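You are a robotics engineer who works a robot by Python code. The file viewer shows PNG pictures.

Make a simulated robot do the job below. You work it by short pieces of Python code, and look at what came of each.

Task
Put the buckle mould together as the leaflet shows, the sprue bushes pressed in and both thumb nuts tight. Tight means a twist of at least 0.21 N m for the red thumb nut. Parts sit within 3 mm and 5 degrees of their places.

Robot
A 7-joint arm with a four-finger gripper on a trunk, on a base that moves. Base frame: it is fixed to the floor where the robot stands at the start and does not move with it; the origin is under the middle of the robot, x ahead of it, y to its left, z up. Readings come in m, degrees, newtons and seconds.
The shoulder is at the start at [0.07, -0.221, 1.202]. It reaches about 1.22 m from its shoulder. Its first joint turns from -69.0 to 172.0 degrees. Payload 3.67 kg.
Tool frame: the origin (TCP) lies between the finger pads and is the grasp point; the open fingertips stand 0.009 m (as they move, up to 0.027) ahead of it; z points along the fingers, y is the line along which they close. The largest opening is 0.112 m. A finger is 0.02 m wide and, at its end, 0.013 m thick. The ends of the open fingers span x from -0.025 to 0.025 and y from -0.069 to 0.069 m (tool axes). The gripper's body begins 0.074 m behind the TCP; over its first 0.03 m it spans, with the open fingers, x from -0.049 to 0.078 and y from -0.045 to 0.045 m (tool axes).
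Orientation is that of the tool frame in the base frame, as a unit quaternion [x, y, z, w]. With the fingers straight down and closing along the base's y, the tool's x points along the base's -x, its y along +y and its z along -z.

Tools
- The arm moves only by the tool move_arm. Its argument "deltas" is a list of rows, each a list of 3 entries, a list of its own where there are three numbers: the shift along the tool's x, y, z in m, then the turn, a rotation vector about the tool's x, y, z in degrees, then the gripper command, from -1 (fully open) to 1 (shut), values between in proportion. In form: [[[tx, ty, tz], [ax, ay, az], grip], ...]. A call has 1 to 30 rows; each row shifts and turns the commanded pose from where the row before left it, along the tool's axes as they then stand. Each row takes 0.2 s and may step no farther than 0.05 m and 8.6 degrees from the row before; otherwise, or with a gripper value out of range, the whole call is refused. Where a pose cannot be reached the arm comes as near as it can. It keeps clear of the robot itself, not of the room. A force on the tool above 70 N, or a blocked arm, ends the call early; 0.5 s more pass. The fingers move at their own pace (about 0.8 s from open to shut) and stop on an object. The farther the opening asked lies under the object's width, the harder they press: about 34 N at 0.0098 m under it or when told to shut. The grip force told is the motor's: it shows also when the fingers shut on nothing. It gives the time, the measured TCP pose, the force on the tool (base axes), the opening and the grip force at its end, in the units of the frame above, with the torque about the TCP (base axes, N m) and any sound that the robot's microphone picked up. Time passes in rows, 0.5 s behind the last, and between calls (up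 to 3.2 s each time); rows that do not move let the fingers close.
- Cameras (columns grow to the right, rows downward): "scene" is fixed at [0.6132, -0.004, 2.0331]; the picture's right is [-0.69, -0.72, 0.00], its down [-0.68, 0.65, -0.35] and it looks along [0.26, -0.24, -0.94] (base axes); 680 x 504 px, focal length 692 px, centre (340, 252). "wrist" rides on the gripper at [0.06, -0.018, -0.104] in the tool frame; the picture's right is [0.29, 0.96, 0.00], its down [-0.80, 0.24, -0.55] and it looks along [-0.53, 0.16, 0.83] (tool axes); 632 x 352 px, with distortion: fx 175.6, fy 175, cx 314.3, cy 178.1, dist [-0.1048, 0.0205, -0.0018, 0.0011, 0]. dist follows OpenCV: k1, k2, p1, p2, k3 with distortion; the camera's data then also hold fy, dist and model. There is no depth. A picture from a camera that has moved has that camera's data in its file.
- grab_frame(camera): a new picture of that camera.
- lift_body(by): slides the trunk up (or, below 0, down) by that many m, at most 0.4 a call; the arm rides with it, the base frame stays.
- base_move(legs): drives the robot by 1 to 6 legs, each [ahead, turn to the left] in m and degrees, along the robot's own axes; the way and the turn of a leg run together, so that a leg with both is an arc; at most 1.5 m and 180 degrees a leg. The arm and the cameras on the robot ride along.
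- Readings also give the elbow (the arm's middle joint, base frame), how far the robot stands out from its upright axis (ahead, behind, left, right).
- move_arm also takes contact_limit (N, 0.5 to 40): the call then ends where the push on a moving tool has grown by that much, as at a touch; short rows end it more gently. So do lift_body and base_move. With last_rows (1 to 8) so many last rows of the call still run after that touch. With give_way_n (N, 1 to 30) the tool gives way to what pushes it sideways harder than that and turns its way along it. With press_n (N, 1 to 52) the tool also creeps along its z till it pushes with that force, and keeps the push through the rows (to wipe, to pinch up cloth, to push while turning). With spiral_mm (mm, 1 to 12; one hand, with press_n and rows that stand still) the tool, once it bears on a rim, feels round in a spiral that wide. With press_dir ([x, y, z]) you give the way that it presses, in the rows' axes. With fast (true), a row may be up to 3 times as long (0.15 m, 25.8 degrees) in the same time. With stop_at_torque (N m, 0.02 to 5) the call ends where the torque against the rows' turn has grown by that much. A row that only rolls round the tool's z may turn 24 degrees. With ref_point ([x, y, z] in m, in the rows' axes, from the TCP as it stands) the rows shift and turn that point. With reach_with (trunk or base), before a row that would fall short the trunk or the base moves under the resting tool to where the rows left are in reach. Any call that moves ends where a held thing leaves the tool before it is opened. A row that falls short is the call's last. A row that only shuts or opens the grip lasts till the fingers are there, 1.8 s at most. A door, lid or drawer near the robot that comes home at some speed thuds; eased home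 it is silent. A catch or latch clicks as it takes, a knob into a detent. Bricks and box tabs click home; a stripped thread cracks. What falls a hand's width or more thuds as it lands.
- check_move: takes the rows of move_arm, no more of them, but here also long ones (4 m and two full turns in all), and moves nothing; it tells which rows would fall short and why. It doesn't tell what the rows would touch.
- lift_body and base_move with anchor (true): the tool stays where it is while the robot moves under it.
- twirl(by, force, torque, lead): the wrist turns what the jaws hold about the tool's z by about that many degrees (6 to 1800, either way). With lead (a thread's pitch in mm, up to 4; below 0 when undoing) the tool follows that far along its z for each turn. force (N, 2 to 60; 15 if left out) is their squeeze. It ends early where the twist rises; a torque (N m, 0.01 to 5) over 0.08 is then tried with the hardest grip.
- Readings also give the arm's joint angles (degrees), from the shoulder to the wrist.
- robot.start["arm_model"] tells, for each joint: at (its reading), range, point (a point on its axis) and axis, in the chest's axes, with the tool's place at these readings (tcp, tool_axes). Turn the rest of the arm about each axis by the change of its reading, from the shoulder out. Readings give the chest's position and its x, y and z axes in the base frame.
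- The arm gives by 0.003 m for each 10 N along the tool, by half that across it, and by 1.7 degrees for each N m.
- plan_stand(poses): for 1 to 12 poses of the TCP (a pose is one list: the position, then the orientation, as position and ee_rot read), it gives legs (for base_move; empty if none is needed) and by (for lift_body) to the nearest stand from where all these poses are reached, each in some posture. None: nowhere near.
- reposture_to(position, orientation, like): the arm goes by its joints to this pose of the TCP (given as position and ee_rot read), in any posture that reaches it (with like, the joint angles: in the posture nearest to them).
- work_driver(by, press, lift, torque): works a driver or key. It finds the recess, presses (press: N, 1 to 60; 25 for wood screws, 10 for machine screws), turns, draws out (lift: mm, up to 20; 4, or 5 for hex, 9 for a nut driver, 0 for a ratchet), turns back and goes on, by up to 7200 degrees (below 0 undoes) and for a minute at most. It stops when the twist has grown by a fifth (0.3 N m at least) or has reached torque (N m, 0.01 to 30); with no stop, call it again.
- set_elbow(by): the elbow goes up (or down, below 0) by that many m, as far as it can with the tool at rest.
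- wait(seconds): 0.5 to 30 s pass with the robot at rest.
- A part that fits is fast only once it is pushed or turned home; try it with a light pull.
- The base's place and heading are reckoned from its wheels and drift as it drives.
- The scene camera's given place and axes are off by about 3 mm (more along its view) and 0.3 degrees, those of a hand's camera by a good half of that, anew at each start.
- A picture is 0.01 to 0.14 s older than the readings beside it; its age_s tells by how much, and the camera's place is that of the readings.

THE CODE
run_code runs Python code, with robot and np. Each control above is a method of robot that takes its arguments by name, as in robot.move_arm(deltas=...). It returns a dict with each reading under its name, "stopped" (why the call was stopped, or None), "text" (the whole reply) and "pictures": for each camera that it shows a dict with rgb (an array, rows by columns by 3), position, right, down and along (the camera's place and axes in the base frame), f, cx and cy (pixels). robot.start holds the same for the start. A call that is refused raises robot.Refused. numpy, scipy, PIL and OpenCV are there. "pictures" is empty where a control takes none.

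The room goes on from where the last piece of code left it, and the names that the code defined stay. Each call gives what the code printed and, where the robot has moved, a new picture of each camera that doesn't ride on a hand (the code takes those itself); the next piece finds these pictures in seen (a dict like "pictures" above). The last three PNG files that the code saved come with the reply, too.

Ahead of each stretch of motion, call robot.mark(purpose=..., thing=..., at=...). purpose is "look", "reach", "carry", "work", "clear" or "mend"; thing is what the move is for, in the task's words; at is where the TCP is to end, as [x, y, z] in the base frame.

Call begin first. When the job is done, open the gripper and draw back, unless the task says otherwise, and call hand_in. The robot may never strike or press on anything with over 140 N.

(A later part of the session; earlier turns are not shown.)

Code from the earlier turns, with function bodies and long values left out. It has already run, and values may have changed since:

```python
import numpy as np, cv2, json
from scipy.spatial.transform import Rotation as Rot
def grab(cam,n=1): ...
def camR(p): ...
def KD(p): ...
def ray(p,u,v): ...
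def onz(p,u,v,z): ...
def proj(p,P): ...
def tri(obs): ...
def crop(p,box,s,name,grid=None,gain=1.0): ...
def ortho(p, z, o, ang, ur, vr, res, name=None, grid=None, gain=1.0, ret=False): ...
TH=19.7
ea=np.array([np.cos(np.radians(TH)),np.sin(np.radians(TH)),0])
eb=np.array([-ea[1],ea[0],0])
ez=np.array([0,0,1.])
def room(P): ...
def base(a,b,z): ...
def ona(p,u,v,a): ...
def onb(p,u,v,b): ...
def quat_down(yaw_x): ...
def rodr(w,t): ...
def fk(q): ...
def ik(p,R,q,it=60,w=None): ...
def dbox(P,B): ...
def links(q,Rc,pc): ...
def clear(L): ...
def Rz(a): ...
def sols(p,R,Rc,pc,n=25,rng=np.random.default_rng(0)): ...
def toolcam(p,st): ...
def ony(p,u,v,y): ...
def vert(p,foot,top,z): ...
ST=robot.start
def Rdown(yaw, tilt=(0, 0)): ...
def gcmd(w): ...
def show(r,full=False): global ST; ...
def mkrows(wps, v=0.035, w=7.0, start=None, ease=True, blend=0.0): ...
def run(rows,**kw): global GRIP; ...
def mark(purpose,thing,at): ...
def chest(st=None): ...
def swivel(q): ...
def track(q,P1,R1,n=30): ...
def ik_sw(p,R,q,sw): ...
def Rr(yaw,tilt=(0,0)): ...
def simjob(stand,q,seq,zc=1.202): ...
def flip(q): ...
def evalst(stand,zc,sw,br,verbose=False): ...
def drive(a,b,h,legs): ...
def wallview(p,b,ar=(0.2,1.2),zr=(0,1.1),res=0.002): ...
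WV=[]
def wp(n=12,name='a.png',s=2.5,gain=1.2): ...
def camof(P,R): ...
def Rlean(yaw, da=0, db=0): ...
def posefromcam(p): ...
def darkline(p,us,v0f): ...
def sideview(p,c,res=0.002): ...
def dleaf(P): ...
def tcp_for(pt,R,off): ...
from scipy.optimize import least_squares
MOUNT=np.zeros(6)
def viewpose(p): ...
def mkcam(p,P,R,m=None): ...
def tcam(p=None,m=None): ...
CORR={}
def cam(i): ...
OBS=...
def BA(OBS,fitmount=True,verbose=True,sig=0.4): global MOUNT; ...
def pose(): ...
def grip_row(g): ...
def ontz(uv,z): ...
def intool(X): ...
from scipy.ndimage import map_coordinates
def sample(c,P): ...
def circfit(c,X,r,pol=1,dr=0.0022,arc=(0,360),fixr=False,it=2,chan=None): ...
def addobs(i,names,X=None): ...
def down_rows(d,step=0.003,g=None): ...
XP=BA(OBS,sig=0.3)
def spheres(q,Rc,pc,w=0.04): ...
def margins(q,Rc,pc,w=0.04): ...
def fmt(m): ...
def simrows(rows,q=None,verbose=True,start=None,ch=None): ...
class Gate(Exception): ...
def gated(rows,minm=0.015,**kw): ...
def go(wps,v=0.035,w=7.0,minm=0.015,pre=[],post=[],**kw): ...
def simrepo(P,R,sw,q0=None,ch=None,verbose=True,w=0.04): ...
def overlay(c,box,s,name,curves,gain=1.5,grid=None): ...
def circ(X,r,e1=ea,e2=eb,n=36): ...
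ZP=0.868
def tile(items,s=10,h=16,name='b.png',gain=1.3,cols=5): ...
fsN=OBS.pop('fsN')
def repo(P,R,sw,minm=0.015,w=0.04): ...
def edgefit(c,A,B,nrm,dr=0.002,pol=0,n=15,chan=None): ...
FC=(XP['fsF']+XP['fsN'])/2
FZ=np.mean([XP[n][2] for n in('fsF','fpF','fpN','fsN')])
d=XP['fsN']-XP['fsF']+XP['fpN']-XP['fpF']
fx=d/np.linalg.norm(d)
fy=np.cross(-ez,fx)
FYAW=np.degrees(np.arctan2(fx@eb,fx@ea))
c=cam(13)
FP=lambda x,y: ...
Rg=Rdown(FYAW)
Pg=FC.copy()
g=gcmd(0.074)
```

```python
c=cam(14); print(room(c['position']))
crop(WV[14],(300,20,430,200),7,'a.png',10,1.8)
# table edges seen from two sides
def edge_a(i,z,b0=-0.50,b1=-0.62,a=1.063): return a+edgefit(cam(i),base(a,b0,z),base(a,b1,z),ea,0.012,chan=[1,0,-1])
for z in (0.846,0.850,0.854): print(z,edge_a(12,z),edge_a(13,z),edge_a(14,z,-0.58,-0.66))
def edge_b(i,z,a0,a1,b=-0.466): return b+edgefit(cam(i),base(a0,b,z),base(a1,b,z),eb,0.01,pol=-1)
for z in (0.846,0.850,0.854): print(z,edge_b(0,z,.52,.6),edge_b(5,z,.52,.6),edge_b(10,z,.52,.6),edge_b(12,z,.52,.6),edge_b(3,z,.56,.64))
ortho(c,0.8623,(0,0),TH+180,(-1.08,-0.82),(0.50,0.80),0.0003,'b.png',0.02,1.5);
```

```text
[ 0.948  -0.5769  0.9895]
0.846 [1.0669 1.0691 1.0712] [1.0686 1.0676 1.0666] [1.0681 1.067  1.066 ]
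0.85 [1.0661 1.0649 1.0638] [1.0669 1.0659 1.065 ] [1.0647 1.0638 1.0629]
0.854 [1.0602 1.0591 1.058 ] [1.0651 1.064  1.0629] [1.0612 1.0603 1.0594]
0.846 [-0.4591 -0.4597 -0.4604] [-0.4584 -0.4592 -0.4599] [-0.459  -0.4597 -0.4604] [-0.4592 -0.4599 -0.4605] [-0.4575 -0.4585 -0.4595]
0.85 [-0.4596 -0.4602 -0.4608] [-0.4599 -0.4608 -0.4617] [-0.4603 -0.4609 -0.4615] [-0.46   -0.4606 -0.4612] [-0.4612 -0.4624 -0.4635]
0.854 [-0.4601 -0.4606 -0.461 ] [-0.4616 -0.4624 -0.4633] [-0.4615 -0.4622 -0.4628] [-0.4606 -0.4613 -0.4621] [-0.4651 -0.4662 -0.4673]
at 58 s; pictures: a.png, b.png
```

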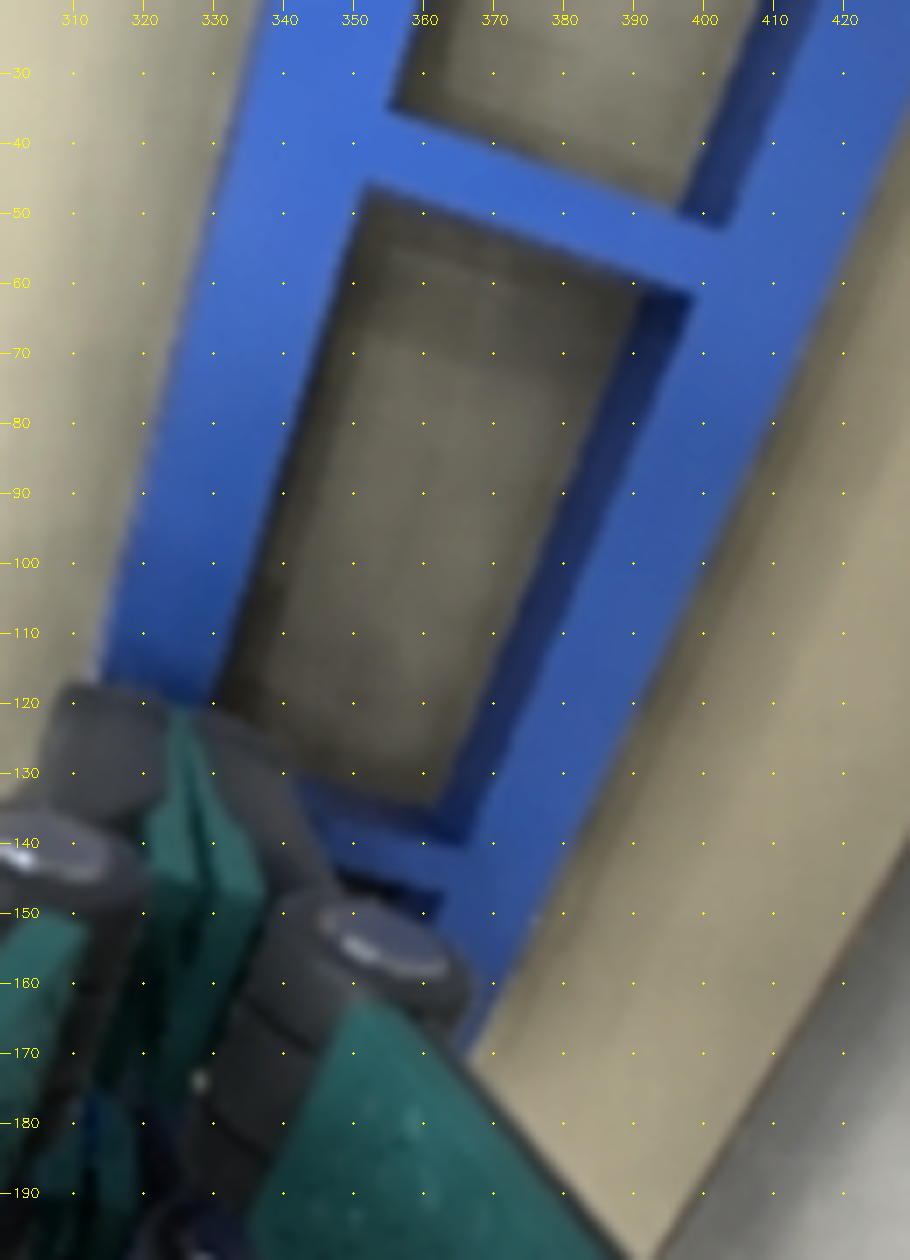

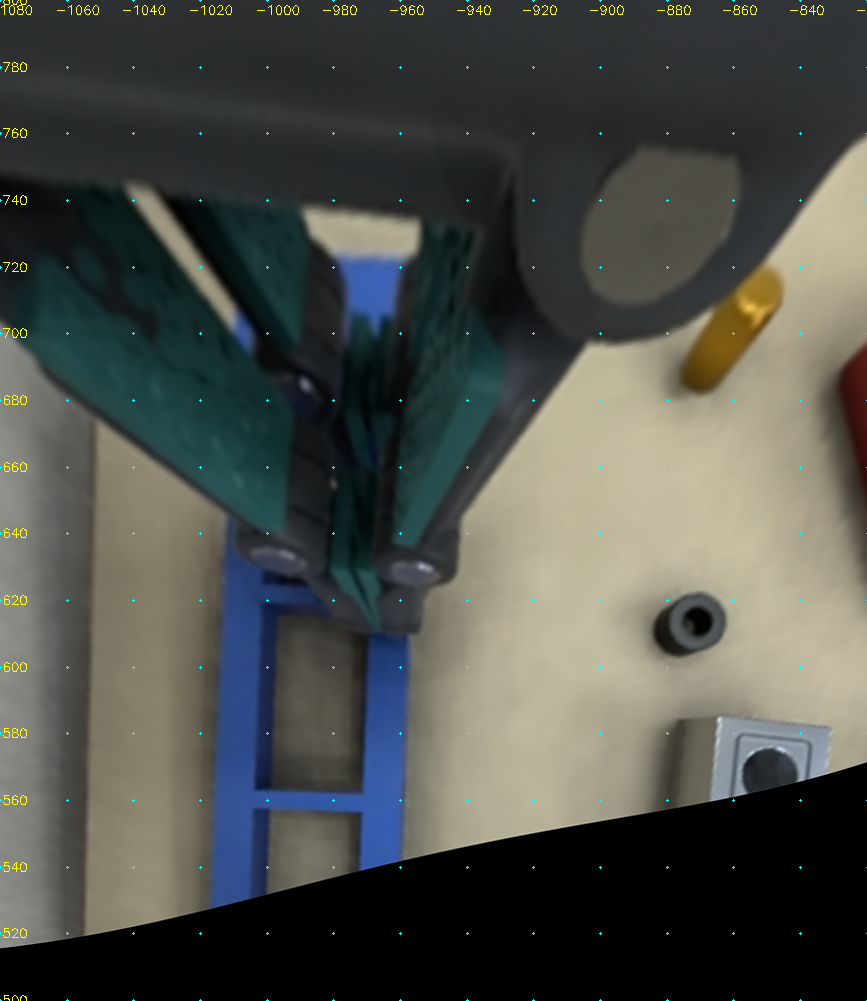

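```python
def fitframe(c,C,yaw,xs=((0.0335,1),(0.028,-1)),yr=(0.04,0.082),ys=(-0.028,-0.0158,0.0158,0.028),verbose=True,yy=(-0.008,0.01)):
    C=np.array(C)
    for it in range(2):
        fx=np.cos(np.radians(yaw))*ea+np.sin(np.radians(yaw))*eb; fy=np.cross(-ez,fx); FP=lambda x,y:C+x*fx+y*fy
        ox=[edgefit(c,FP(x,yy[0]),FP(x,yy[1]),fx,0.0025,chan=[-1,0,1]) for x,_ in xs]
        oy=[edgefit(c,FP(yr[0],y),FP(yr[1],y),fy,0.003,chan=[-1,0,1]) for y in ys]
        m=np.mean(oy,0); sl=(m[2]-m[0])/(yr[1]-yr[0]); C=C+np.mean(ox)*fx+(m[0]-sl*yr[0])*fy; yaw-=np.degrees(sl)
    if verbose: print(room(C),yaw,(np.array(ox)*1e3).round(1).tolist(),(np.array(oy)*1e3).round(1).tolist())
    return C,yaw
FC,FYAW=fitframe(cam(14),base(0.9865,-0.591,0.8623),87.8,yr=(0.0,0.06))
P0,R0=pose(); Rg=Rdown(FYAW); Pg=FC.copy(); Pg[2]=0.915; g=gcmd(0.076)
mark('mend','blue frame',Pg-0.036*ez)
go([(P0+0.02*ez,None,None),(Pg+0.003*ez-0.015*eb-0.008*ea,Rg,g),(Pg,Rg,g)],v=[0.012,0.02,0.012],post=[grip_row(g)])
p=wp(20)
FC,FYAW=fitframe(cam(15),FC,FYAW,yr=(-0.08,0.07)); print(intool(FC))
```

```text
[ 0.9865 -0.5905  0.8623] 88.22159226223448 [[-0.0, -0.0, -0.0], [0.0, 0.0, 0.0]] [[-0.4, -0.4, -0.5], [-0.0, -0.7, -1.4], [0.5, 0.7, 0.8], [0.1, 0.2, 0.3]]
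sim 7 rows q [138.  24. -13. 103. -17. -31.  51.] sw 9 err 0.000 dq 2 | wallL 27 | elbow [ 0.78 -0.4   1.53]
t 60.2 stop: None | room [ 0.9877 -0.5907  0.914 ] yaw 88.0 z [ 0.002  0.001 -1.   ] F [-0.7  0.  -0.3] T [-0.01  0.03  0.01] w 0.0759 ff 0.0
   q [137.8, 24.0, -12.8, 102.9, -16.0, -31.1, 50.5] elbow [ 0.782 -0.4    1.529] chest z 1.2028
   > joints allow a turn about the tool's z of: [180.0, -260.0]
   > stops so far: 2, the hardest at 111 N
view 15
[ 0.9872 -0.5896  0.8623] 87.71492538713098 [[0.1, 0.1, 0.1], [-0.1, -0.1, -0.1]] [[0.3, 0.4, 0.6], [-0.2, -0.0, 0.2], [-0.1, -0.5, -0.9], [-0.1, 0.3, 0.7]]
[ 0.0007 -0.0002  0.0519]
at 60 s; pictures: scene, a.png
```

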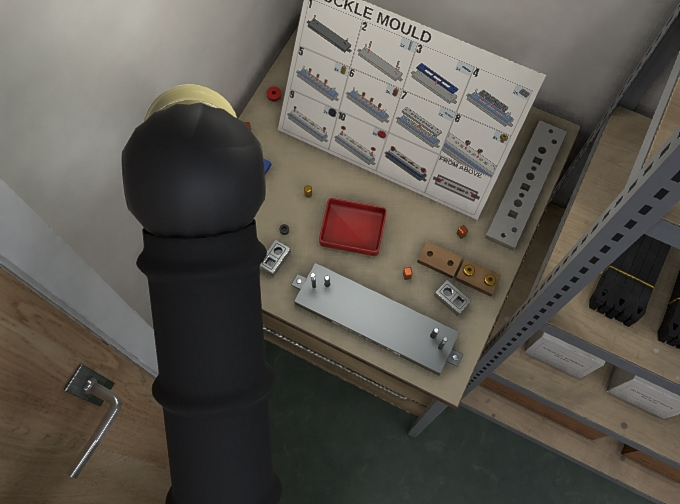

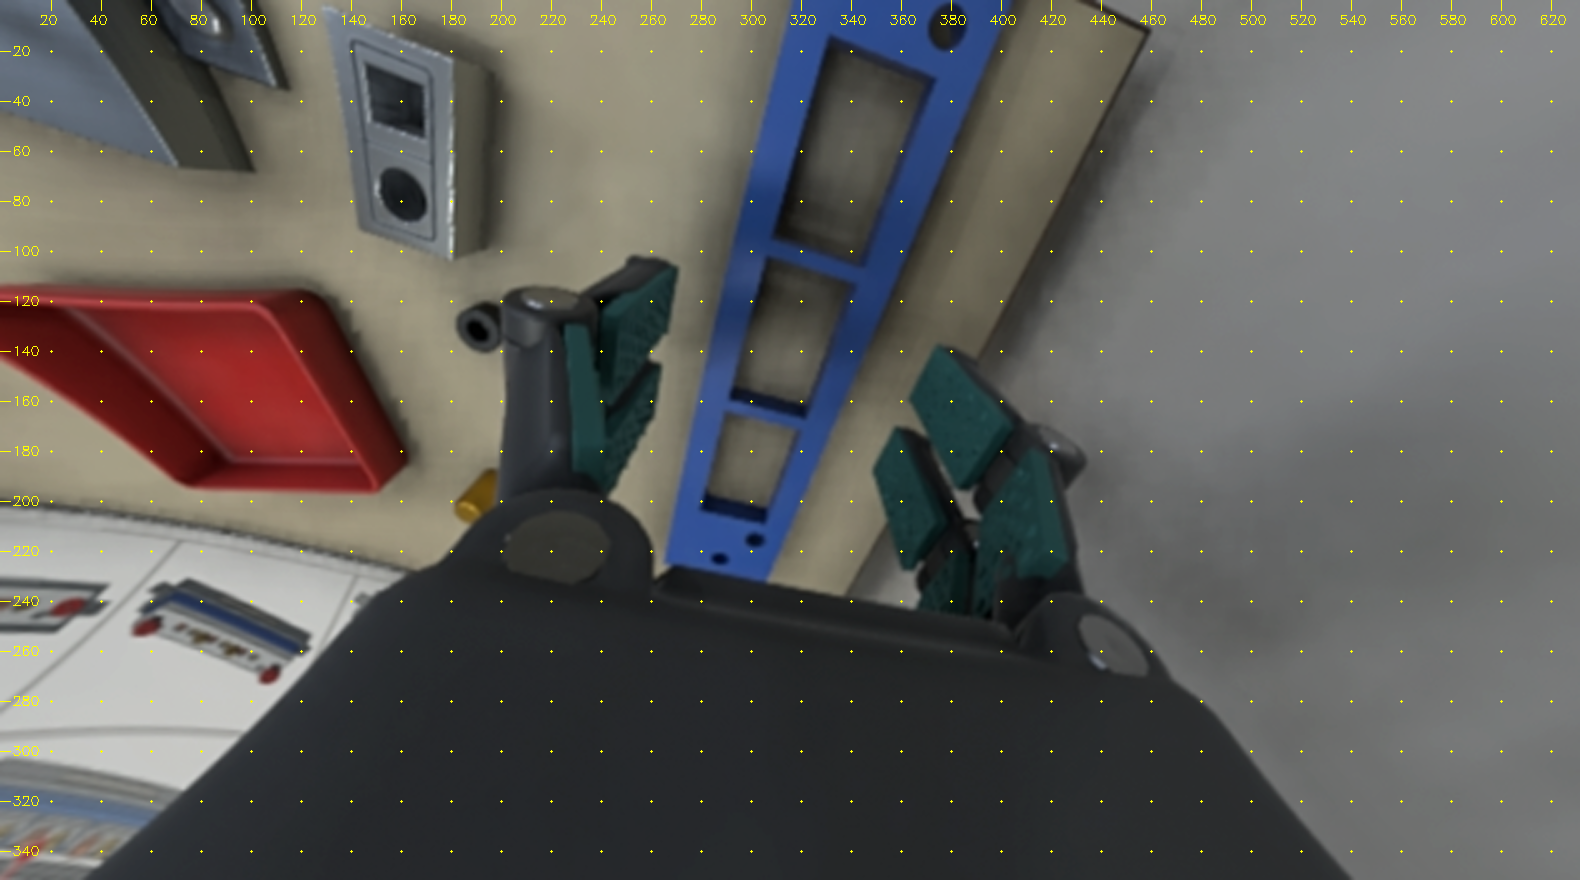

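```python
t=tcam()
def tipfit(uvs,sg):
    def f(x): return (proj(t,[[xx,sg*x[0],x[1]] for xx in(0.025,0.005,-0.005,-0.025)])-uvs).ravel()
    s=least_squares(f,[0.03,0.02],x_scale=1e-3); return s.x,np.abs(s.fun).max()
print(tipfit(np.array([(375,137),(363.3,159.5),(358,170.3),(348.3,187.5)]),1),tipfit(np.array([(270.7,106),(266.5,132.5),(263.7,145),(262,166)]),-1))
crop(WV[15],(235,90,415,240),7,'b.png',5,1.6)
Rg=Rdown(FYAW); Pg=FC.copy(); Pg[2]=0.8775; g=gcmd(0.066)
go([(Pg+0.02*ez,Rg,g),(Pg,Rg,g)],v=[0.005,0.004],contact_limit=6)
p=wp(20,None); crop(p,(235,90,415,240),7,'c.png',5,1.6); print(intool(FC))
```

```text
(array([0.039 , 0.0224]), np.float64(0.650783882773112)) (array([0.0386, 0.0225]), np.float64(0.884340477050614))
sim 10 rows q [134.  24. -12. 102. -16. -28.  51.] sw 8 err 0.000 dq 0 | wallL 31 | elbow [ 0.8  -0.41  1.5 ]
t 63.1 stop: None | room [ 0.9859 -0.5913  0.8786] yaw 88.0 z [-0.003 -0.002 -1.   ] F [-0.  -0.3 -0.9] T [ 0.01 -0.03  0.01] w 0.0659 ff 0.0
   q [134.1, 24.1, -12.3, 102.2, -15.8, -28.5, 50.5] elbow [ 0.801 -0.411  1.505] chest z 1.2028
   > joints allow a turn about the tool's z of: [180.0, -260.0]
   > stops so far: 2, the hardest at 111 N
view 16
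[0.0016 0.0004 0.0159]
at 63 s; pictures: scene, b.png, c.png
```

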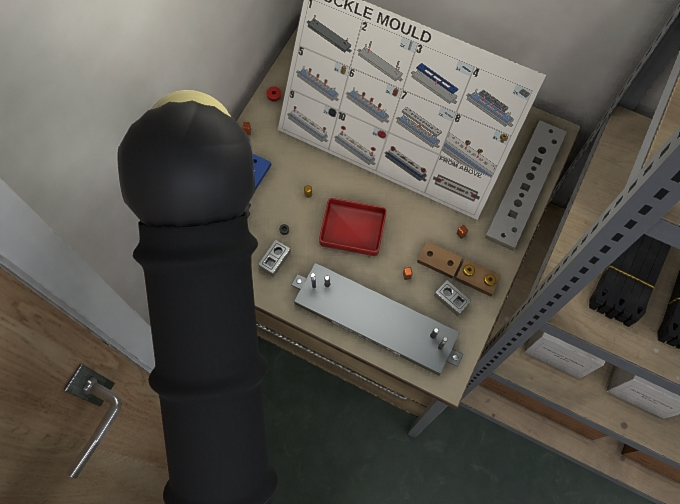

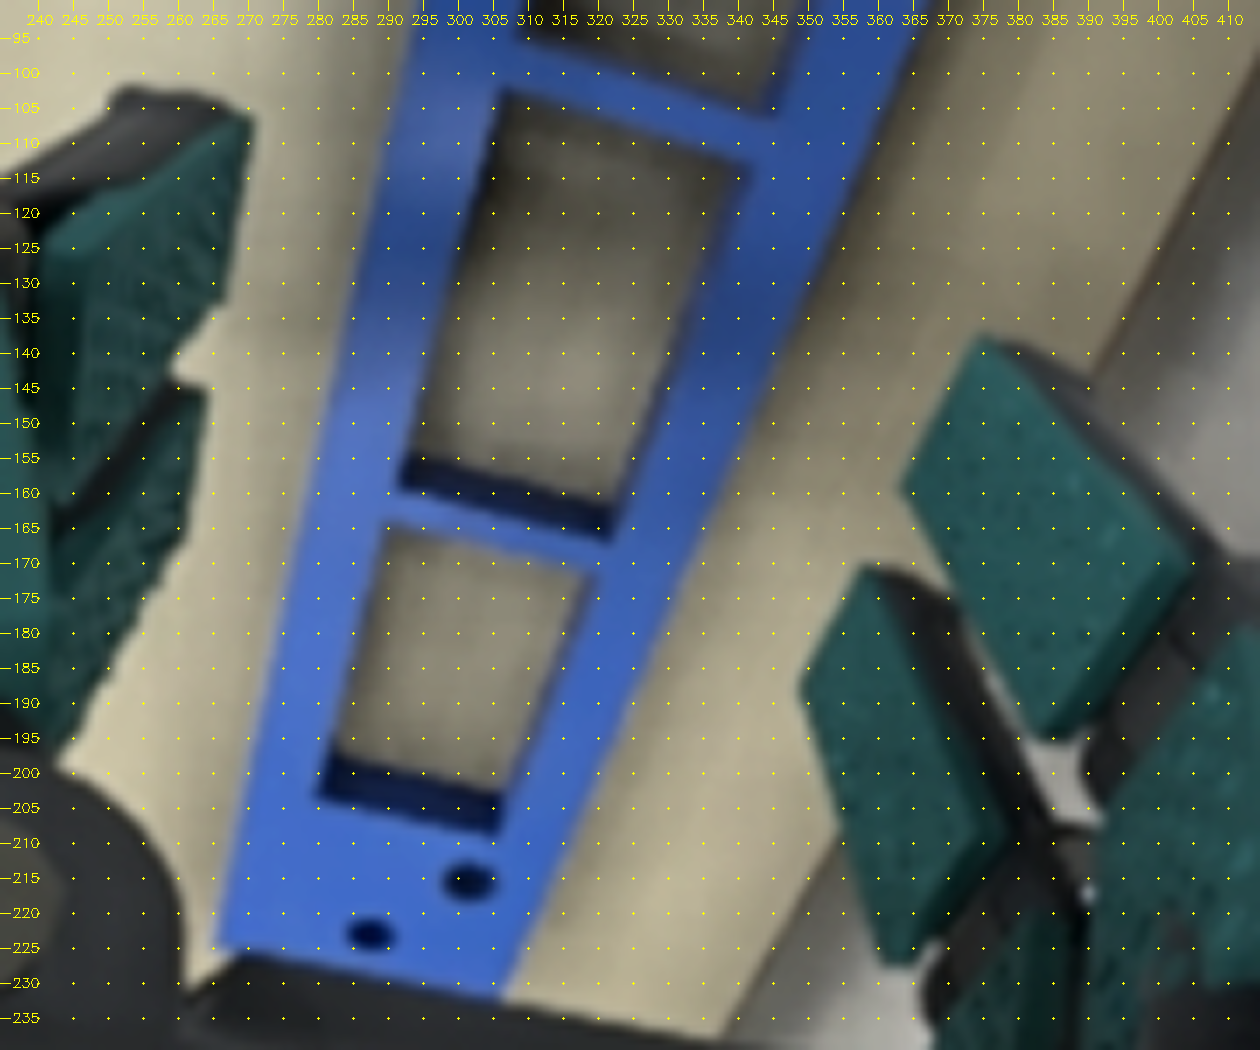

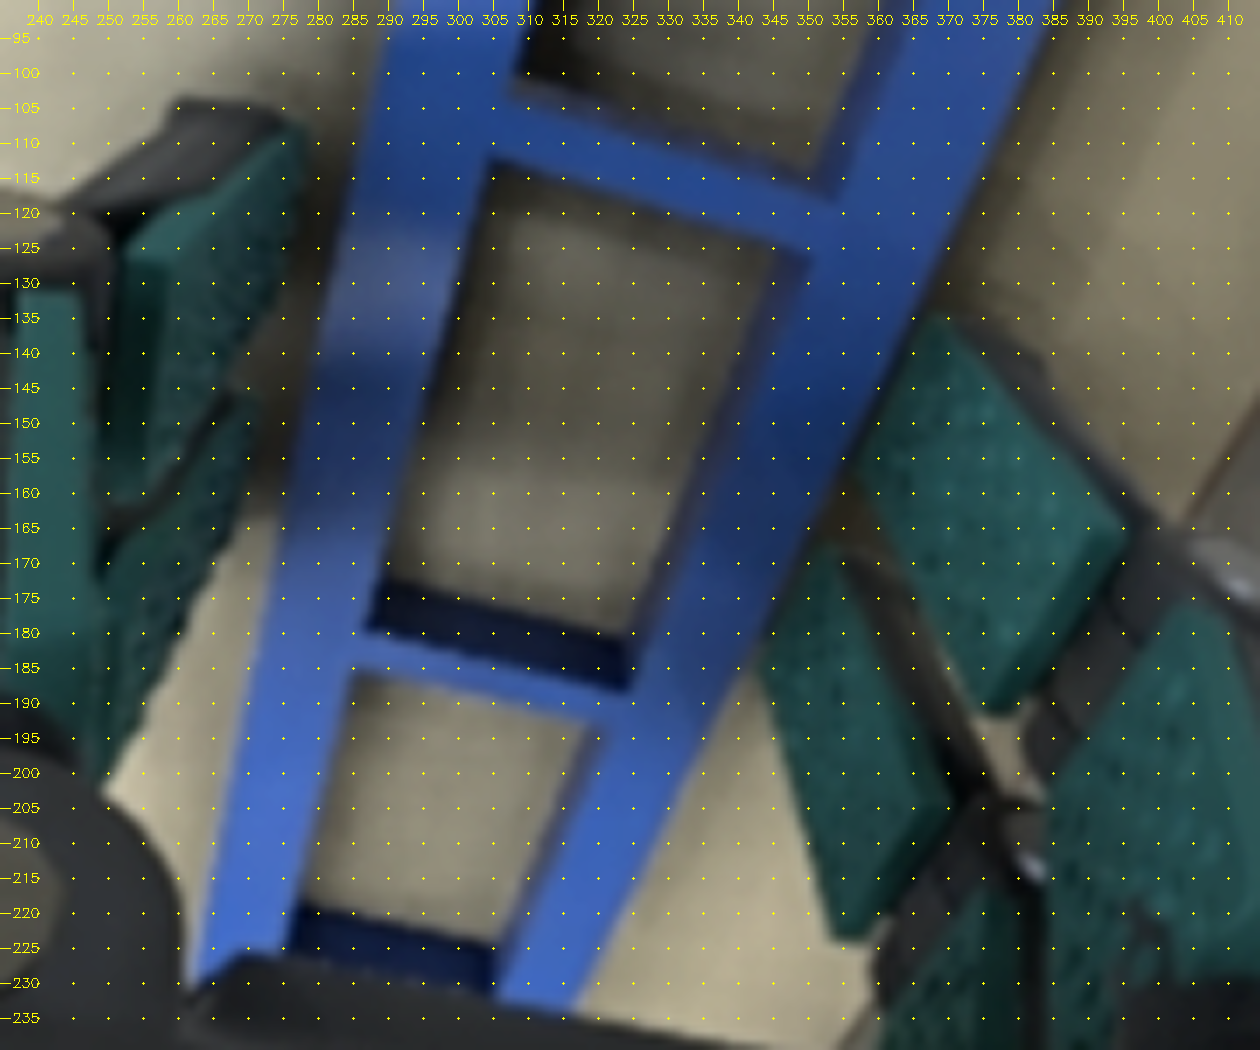

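```python
g=gcmd(0.0525)
run([grip_row(gcmd(0.060)),grip_row(g),grip_row(g)],contact_limit=15)
p=wp(12,None); crop(p,(235,90,415,240),7,'c.png',5,1.6)
```

```text
t 64.0 stop: None | room [ 0.9861 -0.5914  0.879 ] yaw 88.0 z [-0.003 -0.002 -1.   ] F [ 1.9 -1.3  1.7] T [ 0.12 -0.14 -0.05] w 0.056 ff 12.0
   q [134.1, 24.1, -12.2, 102.1, -15.7, -28.6, 50.5] elbow [ 0.801 -0.41   1.503] chest z 1.2029
   > mean force: [0.31, -0.45, 0.55]
   > joints allow a turn about the tool's z of: [180.0, -260.0]
   > stops so far: 2, the hardest at 111 N
view 17
at 64 s; pictures: scene, c.png
```

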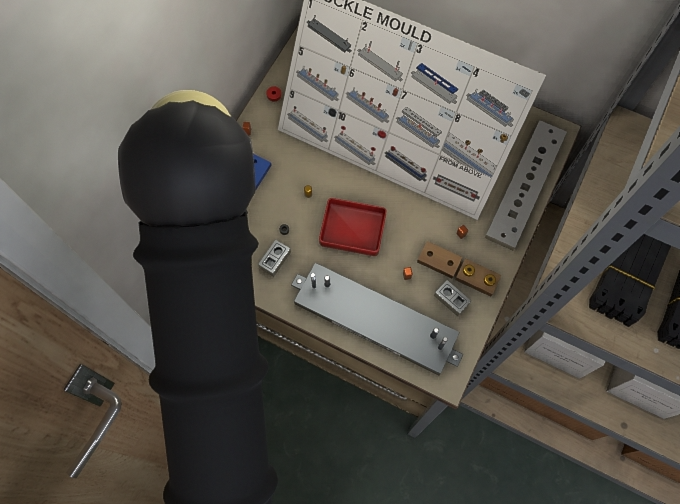

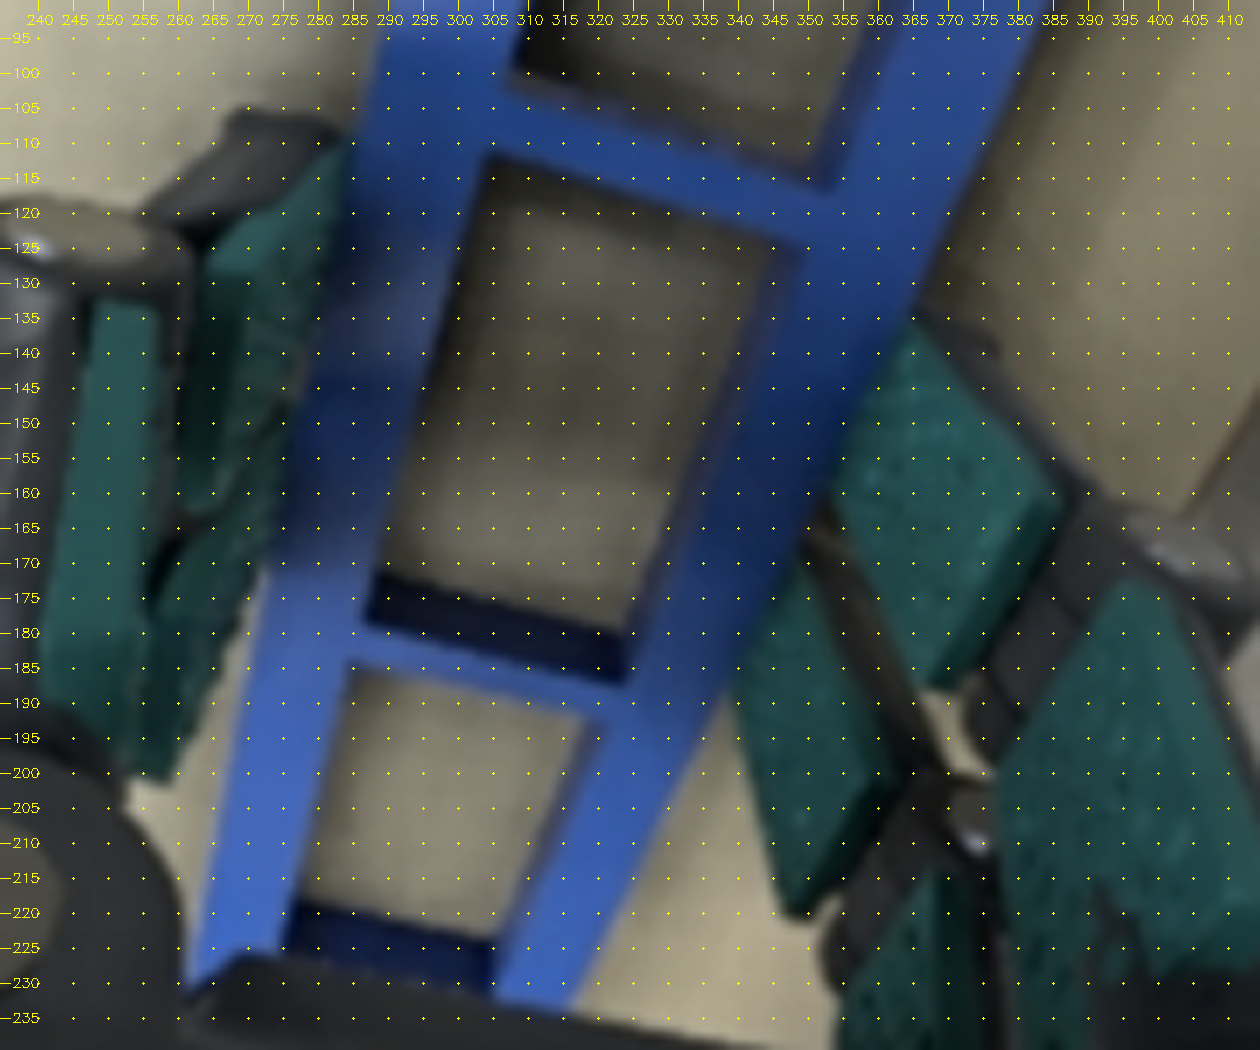

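```python
g=gcmd(0.0493)
mark('carry','blue frame',base(0.648,-0.5352,0.896))
z0=[0.,0.,0.]
gated([[[0.,0.,-0.001],z0,g],[[0.,0.,-0.002],z0,g],[[0.,0.,-0.004],z0,g],[[0.,0.,-0.008],z0,g],[[0.,0.,-0.008],z0,g],grip_row(g),grip_row(g)])
p=wp(20,None); crop(p,(235,20,415,240),6,'c.png',10,1.6)
```

```text
sim 7 rows q [136.  24. -13. 103. -16. -30.  50.] sw 8 err 0.000 dq 1 | wallL 40 | elbow [ 0.79 -0.4   1.52]
t 65.6 stop: None | room [ 0.9862 -0.5917  0.9011] yaw 88.0 z [-0.003  0.001 -1.   ] F [-0.1  0.4 -3.4] T [-0.02 -0.    0.01] w 0.056 ff 20.2
   q [136.4, 24.2, -12.5, 102.7, -16.6, -30.3, 51.0] elbow [ 0.79  -0.401  1.519] chest z 1.2033
   > mean force: [-0.25, -0.15, -2.89]
   > joints allow a turn about the tool's z of: [180.0, -260.0]
   > stops so far: 2, the hardest at 111 N
view 18
at 66 s; pictures: scene, c.png
```

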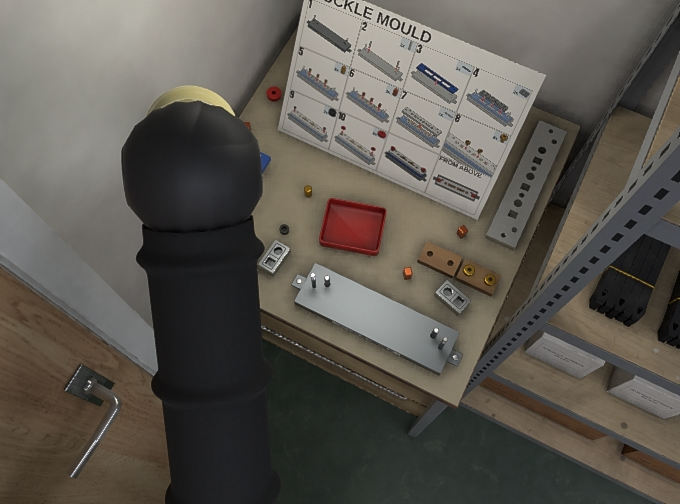

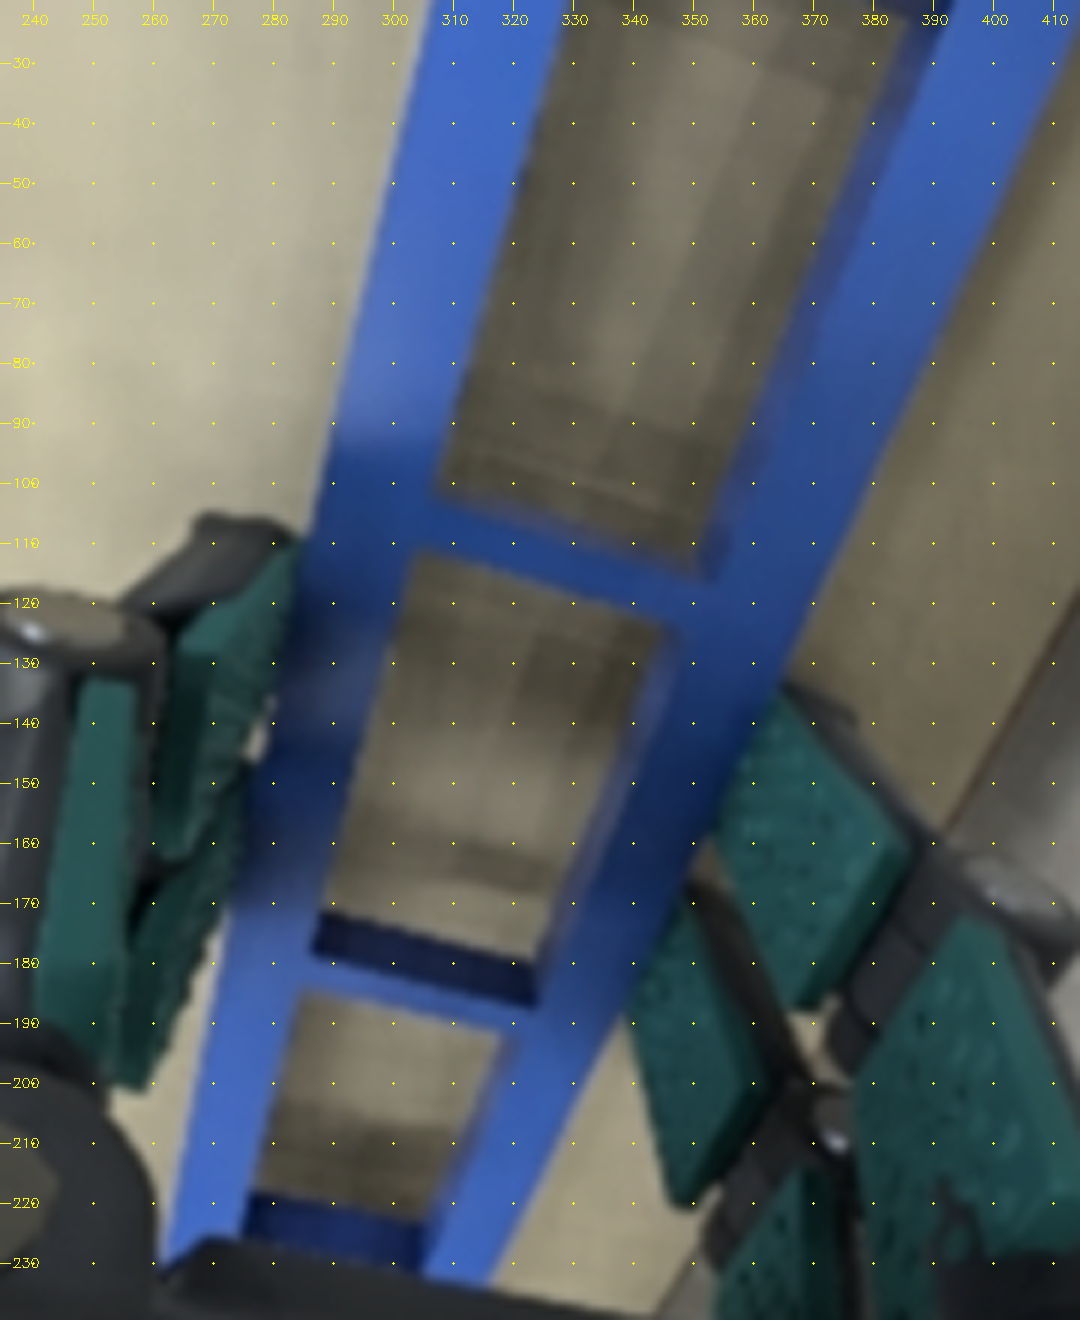

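```python
def seg(A,B,n=8,m=0.12):
    A=np.array(A,float);B=np.array(B,float); d=(B-A)/np.linalg.norm(B-A); return [(A+t*(B-A),d) for t in np.linspace(m,1-m,n)]
def arcs(C,r,a0=0,a1=360,n=16):
    return [(np.array(C,float)+r*np.array([np.cos(t),np.sin(t),0]),np.array([-np.sin(t),np.cos(t),0])) for t in np.radians(np.linspace(a0,a1,n,endpoint=False))]
def findedges(c,P,D,rng=2.5):
    uv=proj(c,P); tv=proj(c,P+1e-4*D)-uv; tv/=np.linalg.norm(tv,axis=1)[:,None]; nv=np.c_[-tv[:,1],tv[:,0]]
    ss=np.arange(-rng-.3,rng+.31,0.1); im=c['flt']; I=0
    for o in(-1,0,1):
        Q=uv[:,None,:]+ss[None,:,None]*nv[:,None,:]+o*tv[:,None,:]*0.7
        I=I+np.stack([map_coordinates(im[...,k],[Q[...,1],Q[...,0]],order=3,mode='nearest') for k in range(3)],-1)/3
    G=np.linalg.norm(I[:,6:]-I[:,:-6],axis=-1)/0.6; j=G.argmax(1); ok=(j>0)&(j<G.shape[1]-1)&(G.max(1)>3)&(uv[:,0]>2)&(uv[:,0]<629)&(uv[:,1]>2)&(uv[:,1]<349)
    return uv+ss[3:-3][j][:,None]*nv,nv,ok
def fitmodel(c,model,P,R,sig=(5e-3,5e-3,5e-3,3,3,3),rngs=(3,2,1.2),verbose=True):
    M=np.array([m[0] for m in model]); D=np.array([m[1] for m in model]); sg=np.array(sig,float); sg[3:]=np.radians(sg[3:]); x=np.zeros(6); P=np.array(P,float)
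    T=lambda x:(P+R.apply(x[:3]),R*Rot.from_rotvec(x[3:]))
    for rng in rngs:
        p_,r_=T(x); E,nv,ok=findedges(c,p_+r_.apply(M),r_.apply(D),rng)
        def f(x):
            p_,r_=T(x); return np.r_[(((proj(c,p_+r_.apply(M))-E)*nv).sum(1)/0.25)[ok],x/sg]
        s=least_squares(f,x,loss='soft_l1',x_scale=1e-3); x=s.x
    if verbose: print('fit d mm',(x[:3]*1e3).round(2),'deg',np.degrees(x[3:]).round(2),'n',ok.sum(),'/',len(ok),'med px %.2f'%np.median(np.abs(s.fun[:-6])*0.25))
    return T(x)
def mpts(model,P,R): return P+R.apply(np.array([m[0] for m in model]))
FM=seg([0.03,-0.028,0],[0.085,-0.028,0])+seg([0.03,0.028,0],[0.085,0.028,0])+seg([-0.03,-0.028,0],[-0.09,-0.028,0])+seg([-0.03,0.028,0],[-0.09,0.028,0])
for x0,x1 in((0.0337,0.0895),(-0.0279,0.0279),(-0.0895,-0.0337)): FM+=seg([x0,-0.0158,0],[x1,-0.0158,0],6)
for x in (0.0279,-0.0279,-0.0337,-0.0895): FM+=seg([x,-0.0158,0],[x,0.0158,0],8)
t=tcam(WV[18]); FPt,FRt=fitmodel(t,FM,[0.002,0,0.0163],Rot.identity()); print(FPt,FRt.as_rotvec(degrees=True))
t=tcam(WV[17]); print(fitmodel(t,FM,[0.002,0,0.0163],Rot.identity())[0])
# check the model against the holes in the earlier views
for i in (13,15):
    C0=(XP['fsF']+XP['fsN'])/2 if i==13 else FC
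    p_,r_=fitmodel(cam(i),FM,C0,Rdown(85.08 if i==13 else FYAW),sig=(5e-3,5e-3,5e-4,.2,.2,3))
    for hx,hy,r in((-0.1207,0,.0045),(-0.1018,0.014,.005),(0.1018,0.014,.005),(0.1207,0,.0045)):
        X=p_+r_.apply([hx,hy,0])
        if proj(cam(i),X)[0][1]>5: Y,rr,e=circfit(cam(i),X,r); print('   hole',hx,(r_.inv().apply(Y-p_)*1e3).round(2),round(rr*1e3,2))
overlay(tcam(WV[18]),(235,20,415,240),6,'c.png',[(tcam(),mpts(FM,FPt,FRt),(255,255,0))])
```

```text
fit d mm [-0.9  -0.4   0.77] deg [-2.67 -0.02  0.3 ] n 81 / 82 med px 0.29
[ 0.0011 -0.0004  0.0171] [-2.6658 -0.0152  0.3001]
fit d mm [-0.91 -0.37  0.71] deg [-2.38  0.44  0.27] n 82 / 82 med px 0.21
[ 0.0011 -0.0004  0.017 ]
fit d mm [ 0.18 -0.06 -0.27] deg [-0.01 -0.05 -0.11] n 76 / 82 med px 0.13
   hole -0.1207 [-120.33   -0.2    -0.  ] 3.72
   hole -0.1018 [-101.68   13.74   -0.  ] 4.2
   hole 0.1018 [101.36  14.12   0.  ] 4.86
   hole 0.1207 [120.36   0.32   0.  ] 4.45
fit d mm [-0.04  0.13  0.01] deg [-0.09  0.03  0.09] n 82 / 82 med px 0.20
   hole -0.1207 [-120.13    0.13    0.  ] 4.12
   hole -0.1018 [-101.46   13.86   -0.  ] 4.5
   hole 0.1018 [101.5   14.02  -0.  ] 5.23
at 66 s; pictures: c.png
```

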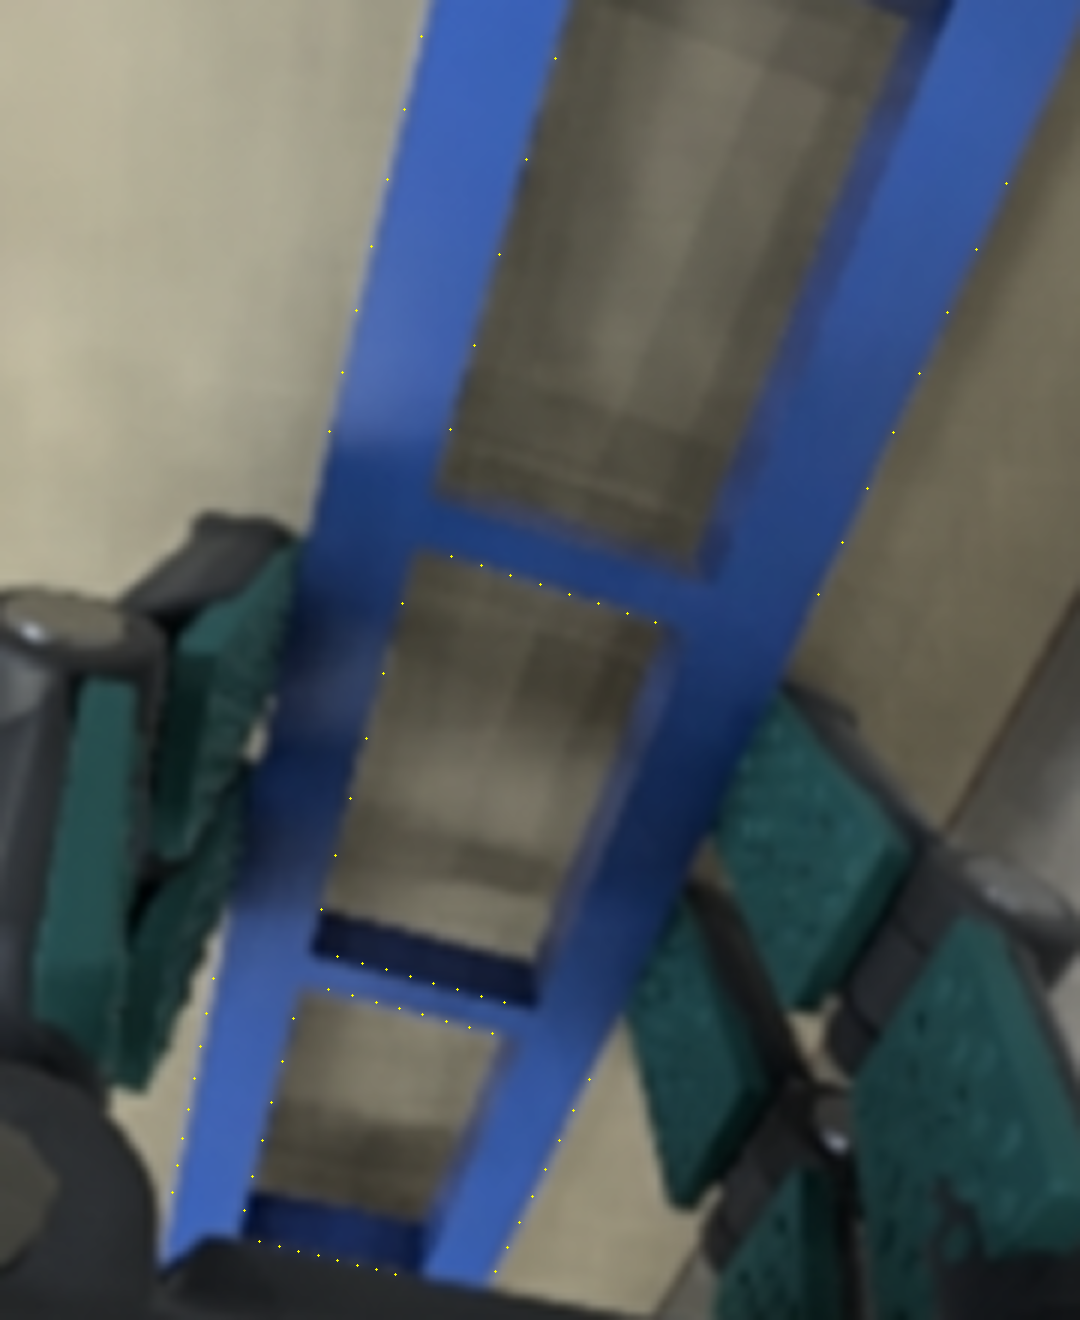

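```python
for i in (16,17,18):
    print(fitmodel(tcam(WV[i]),FM,[0.002,0,0.0163],Rot.identity(),sig=(5e-3,5e-3,5e-3,0.15,1,3))[0])
FPt,FRt=fitmodel(tcam(WV[18]),FM,[0.002,0,0.0163],Rot.identity(),sig=(5e-3,5e-3,5e-3,0.15,1,3))
BC=(XP['studL']+XP['studR'])/2; d=XP['studL']-XP['studR']; BYAW=np.degrees(np.arctan2(d@eb,d@ea)); print(room(BC),BYAW,np.linalg.norm(d[:2]))
def tool_for(Pobj,Robj,Pt,Rt): R=Robj*Rt.inv(); return np.array(Pobj)-R.apply(Pt),R
T=BC.copy(); T[2]=0.931+0.014+0.007
P,R=tool_for(T,Rdown(BYAW),FPt,Rot.from_rotvec([0,0,FRt.as_rotvec()[2]*0.5]))
P0,R0=pose()
wps=[(base(0.96,-0.588,0.955),Rdown(83),None),(base(0.88,-0.575,0.985),Rdown(60),None),(P+base(0.03,0,0.012),Rdown(5),None),(P,R,None)]
go(wps,v=[0.025,0.03,0.03,0.015],w=5.5)
p=wp(20)
```

```text
fit d mm [-1.13  0.26 -0.29] deg [-0.12  1.02  0.2 ] n 82 / 82 med px 0.30
[0.0009 0.0003 0.016 ]
fit d mm [-0.67 -0.28  0.06] deg [-0.12  0.75  0.21] n 82 / 82 med px 0.29
[ 0.0013 -0.0003  0.0164]
fit d mm [-0.68 -0.25  0.23] deg [-0.1   0.22  0.3 ] n 82 / 82 med px 0.31
[ 0.0013 -0.0002  0.0165]
fit d mm [-0.68 -0.25  0.23] deg [-0.1   0.22  0.3 ] n 82 / 82 med px 0.31
[ 0.6482 -0.5353  0.931 ] -1.0116246648746414 0.2415577074415253
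sim 20 rows q [158.  23. -51. 129.  10. -20.  88.] sw -4 err 0.000 dq 3 | wallL 46 | elbow [ 0.65 -0.34  1.63]
t 69.8 stop: None | room [ 0.6476 -0.5337  0.9678] yaw -0.8 z [-0.003 -0.006 -1.   ] F [ 0.2 -0.5 -3.6] T [-0.03  0.02  0.01] w 0.056 ff 20.0
   q [157.8, 22.6, -50.6, 129.3, 11.0, -19.7, 87.1] elbow [ 0.656 -0.336  1.629] chest z 1.2029
   > joints allow a turn about the tool's z of: [140.0, -300.0]
   > stops so far: 2, the hardest at 111 N
view 19
at 70 s; pictures: scene, a.png
```

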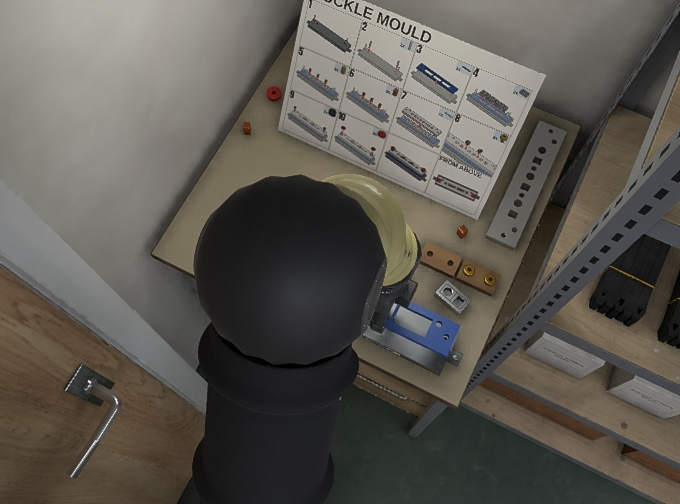

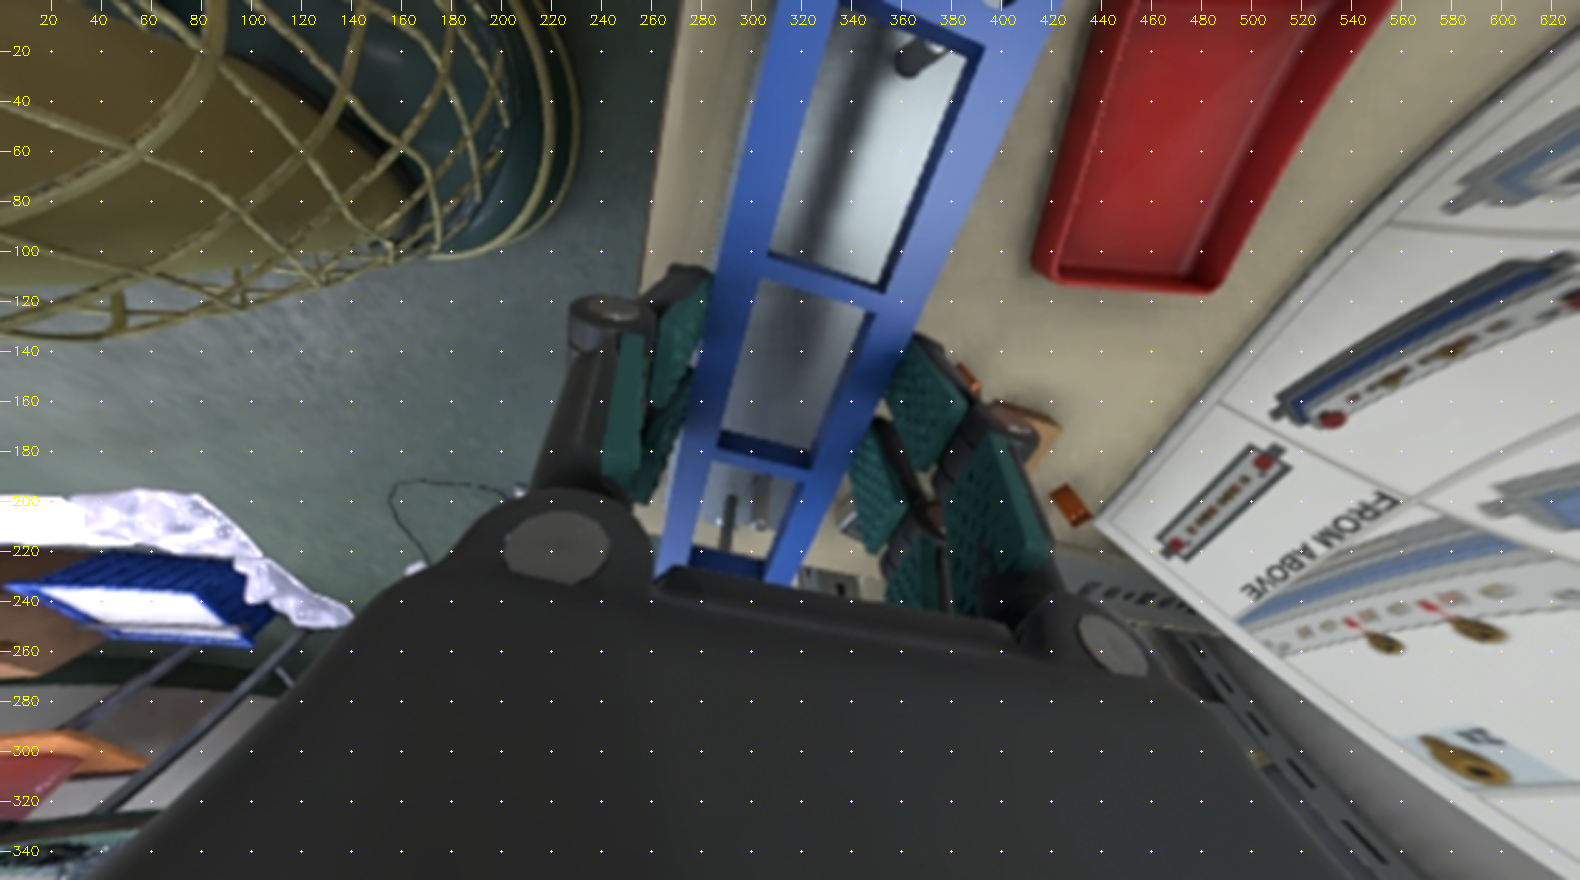

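```python
def cylsil(c,X,r,z0,z1,n=6):
    o=np.array(c['position']); d=np.array(X)-o; d[2]=0; D=np.linalg.norm(d); d/=D; t=np.array([-d[1],d[0],0]); s=r/D; out=[]
    for sg in(-1,1):
        Q=np.array(X)+r*(sg*t*np.sqrt(1-s*s)-d*s); out+=seg([Q[0],Q[1],z0],[Q[0],Q[1],z1],n,0)
    return out
I3=Rot.identity(); O3=np.zeros(3)
XP['pinTopL']=base(0.7493,-0.5503,0.9058)
c=cam(19); zz=lambda X,z:np.array([X[0],X[1],z])
BM=cylsil(c,XP['studR'],0.003,0.871,0.895)+cylsil(c,XP['pinTopR'],0.005,0.871,0.895)+cylsil(c,XP['pinTopL'],0.005,0.87,0.89)
cur=[(c,mpts(BM,O3,I3),(255,0,0)),(c,circ(zz(XP['pinTopL'],ZP),0.005,n=18),(255,0,0)),(c,circ(zz(XP['studR'],ZP),0.003,n=12),(255,0,0)),(c,circ(XP['pinTopR'],0.004,n=12),(255,0,0))]
overlay(c,(270,175,330,230),16,'a.png',cur); overlay(c,(335,0,405,50),16,'b.png',cur,gain=1.1)
FPt,FRt=fitmodel(tcam(WV[19]),FM,[0.0013,0,0.0163],I3,sig=(5e-3,5e-3,5e-3,0.15,1,3))
P0,R0=pose()
for n,x in(('studR',-0.1207),('studL',0.1207)): print(n,(room(P0+R0.apply(FPt+FRt.apply([x,0,0.014]))-XP[n])*1e3).round(2))
crop(seen['scene'],(380,290,480,380),10,'c.png',10,1.2)
```

```text
fit d mm [ 0.09 -0.32 -0.05] deg [-0.16  0.42  0.22] n 81 / 82 med px 0.31
studR [1.04 2.42 7.1 ]
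studL [0.88 2.2  8.14]
at 70 s; pictures: a.png, b.png, c.png
```

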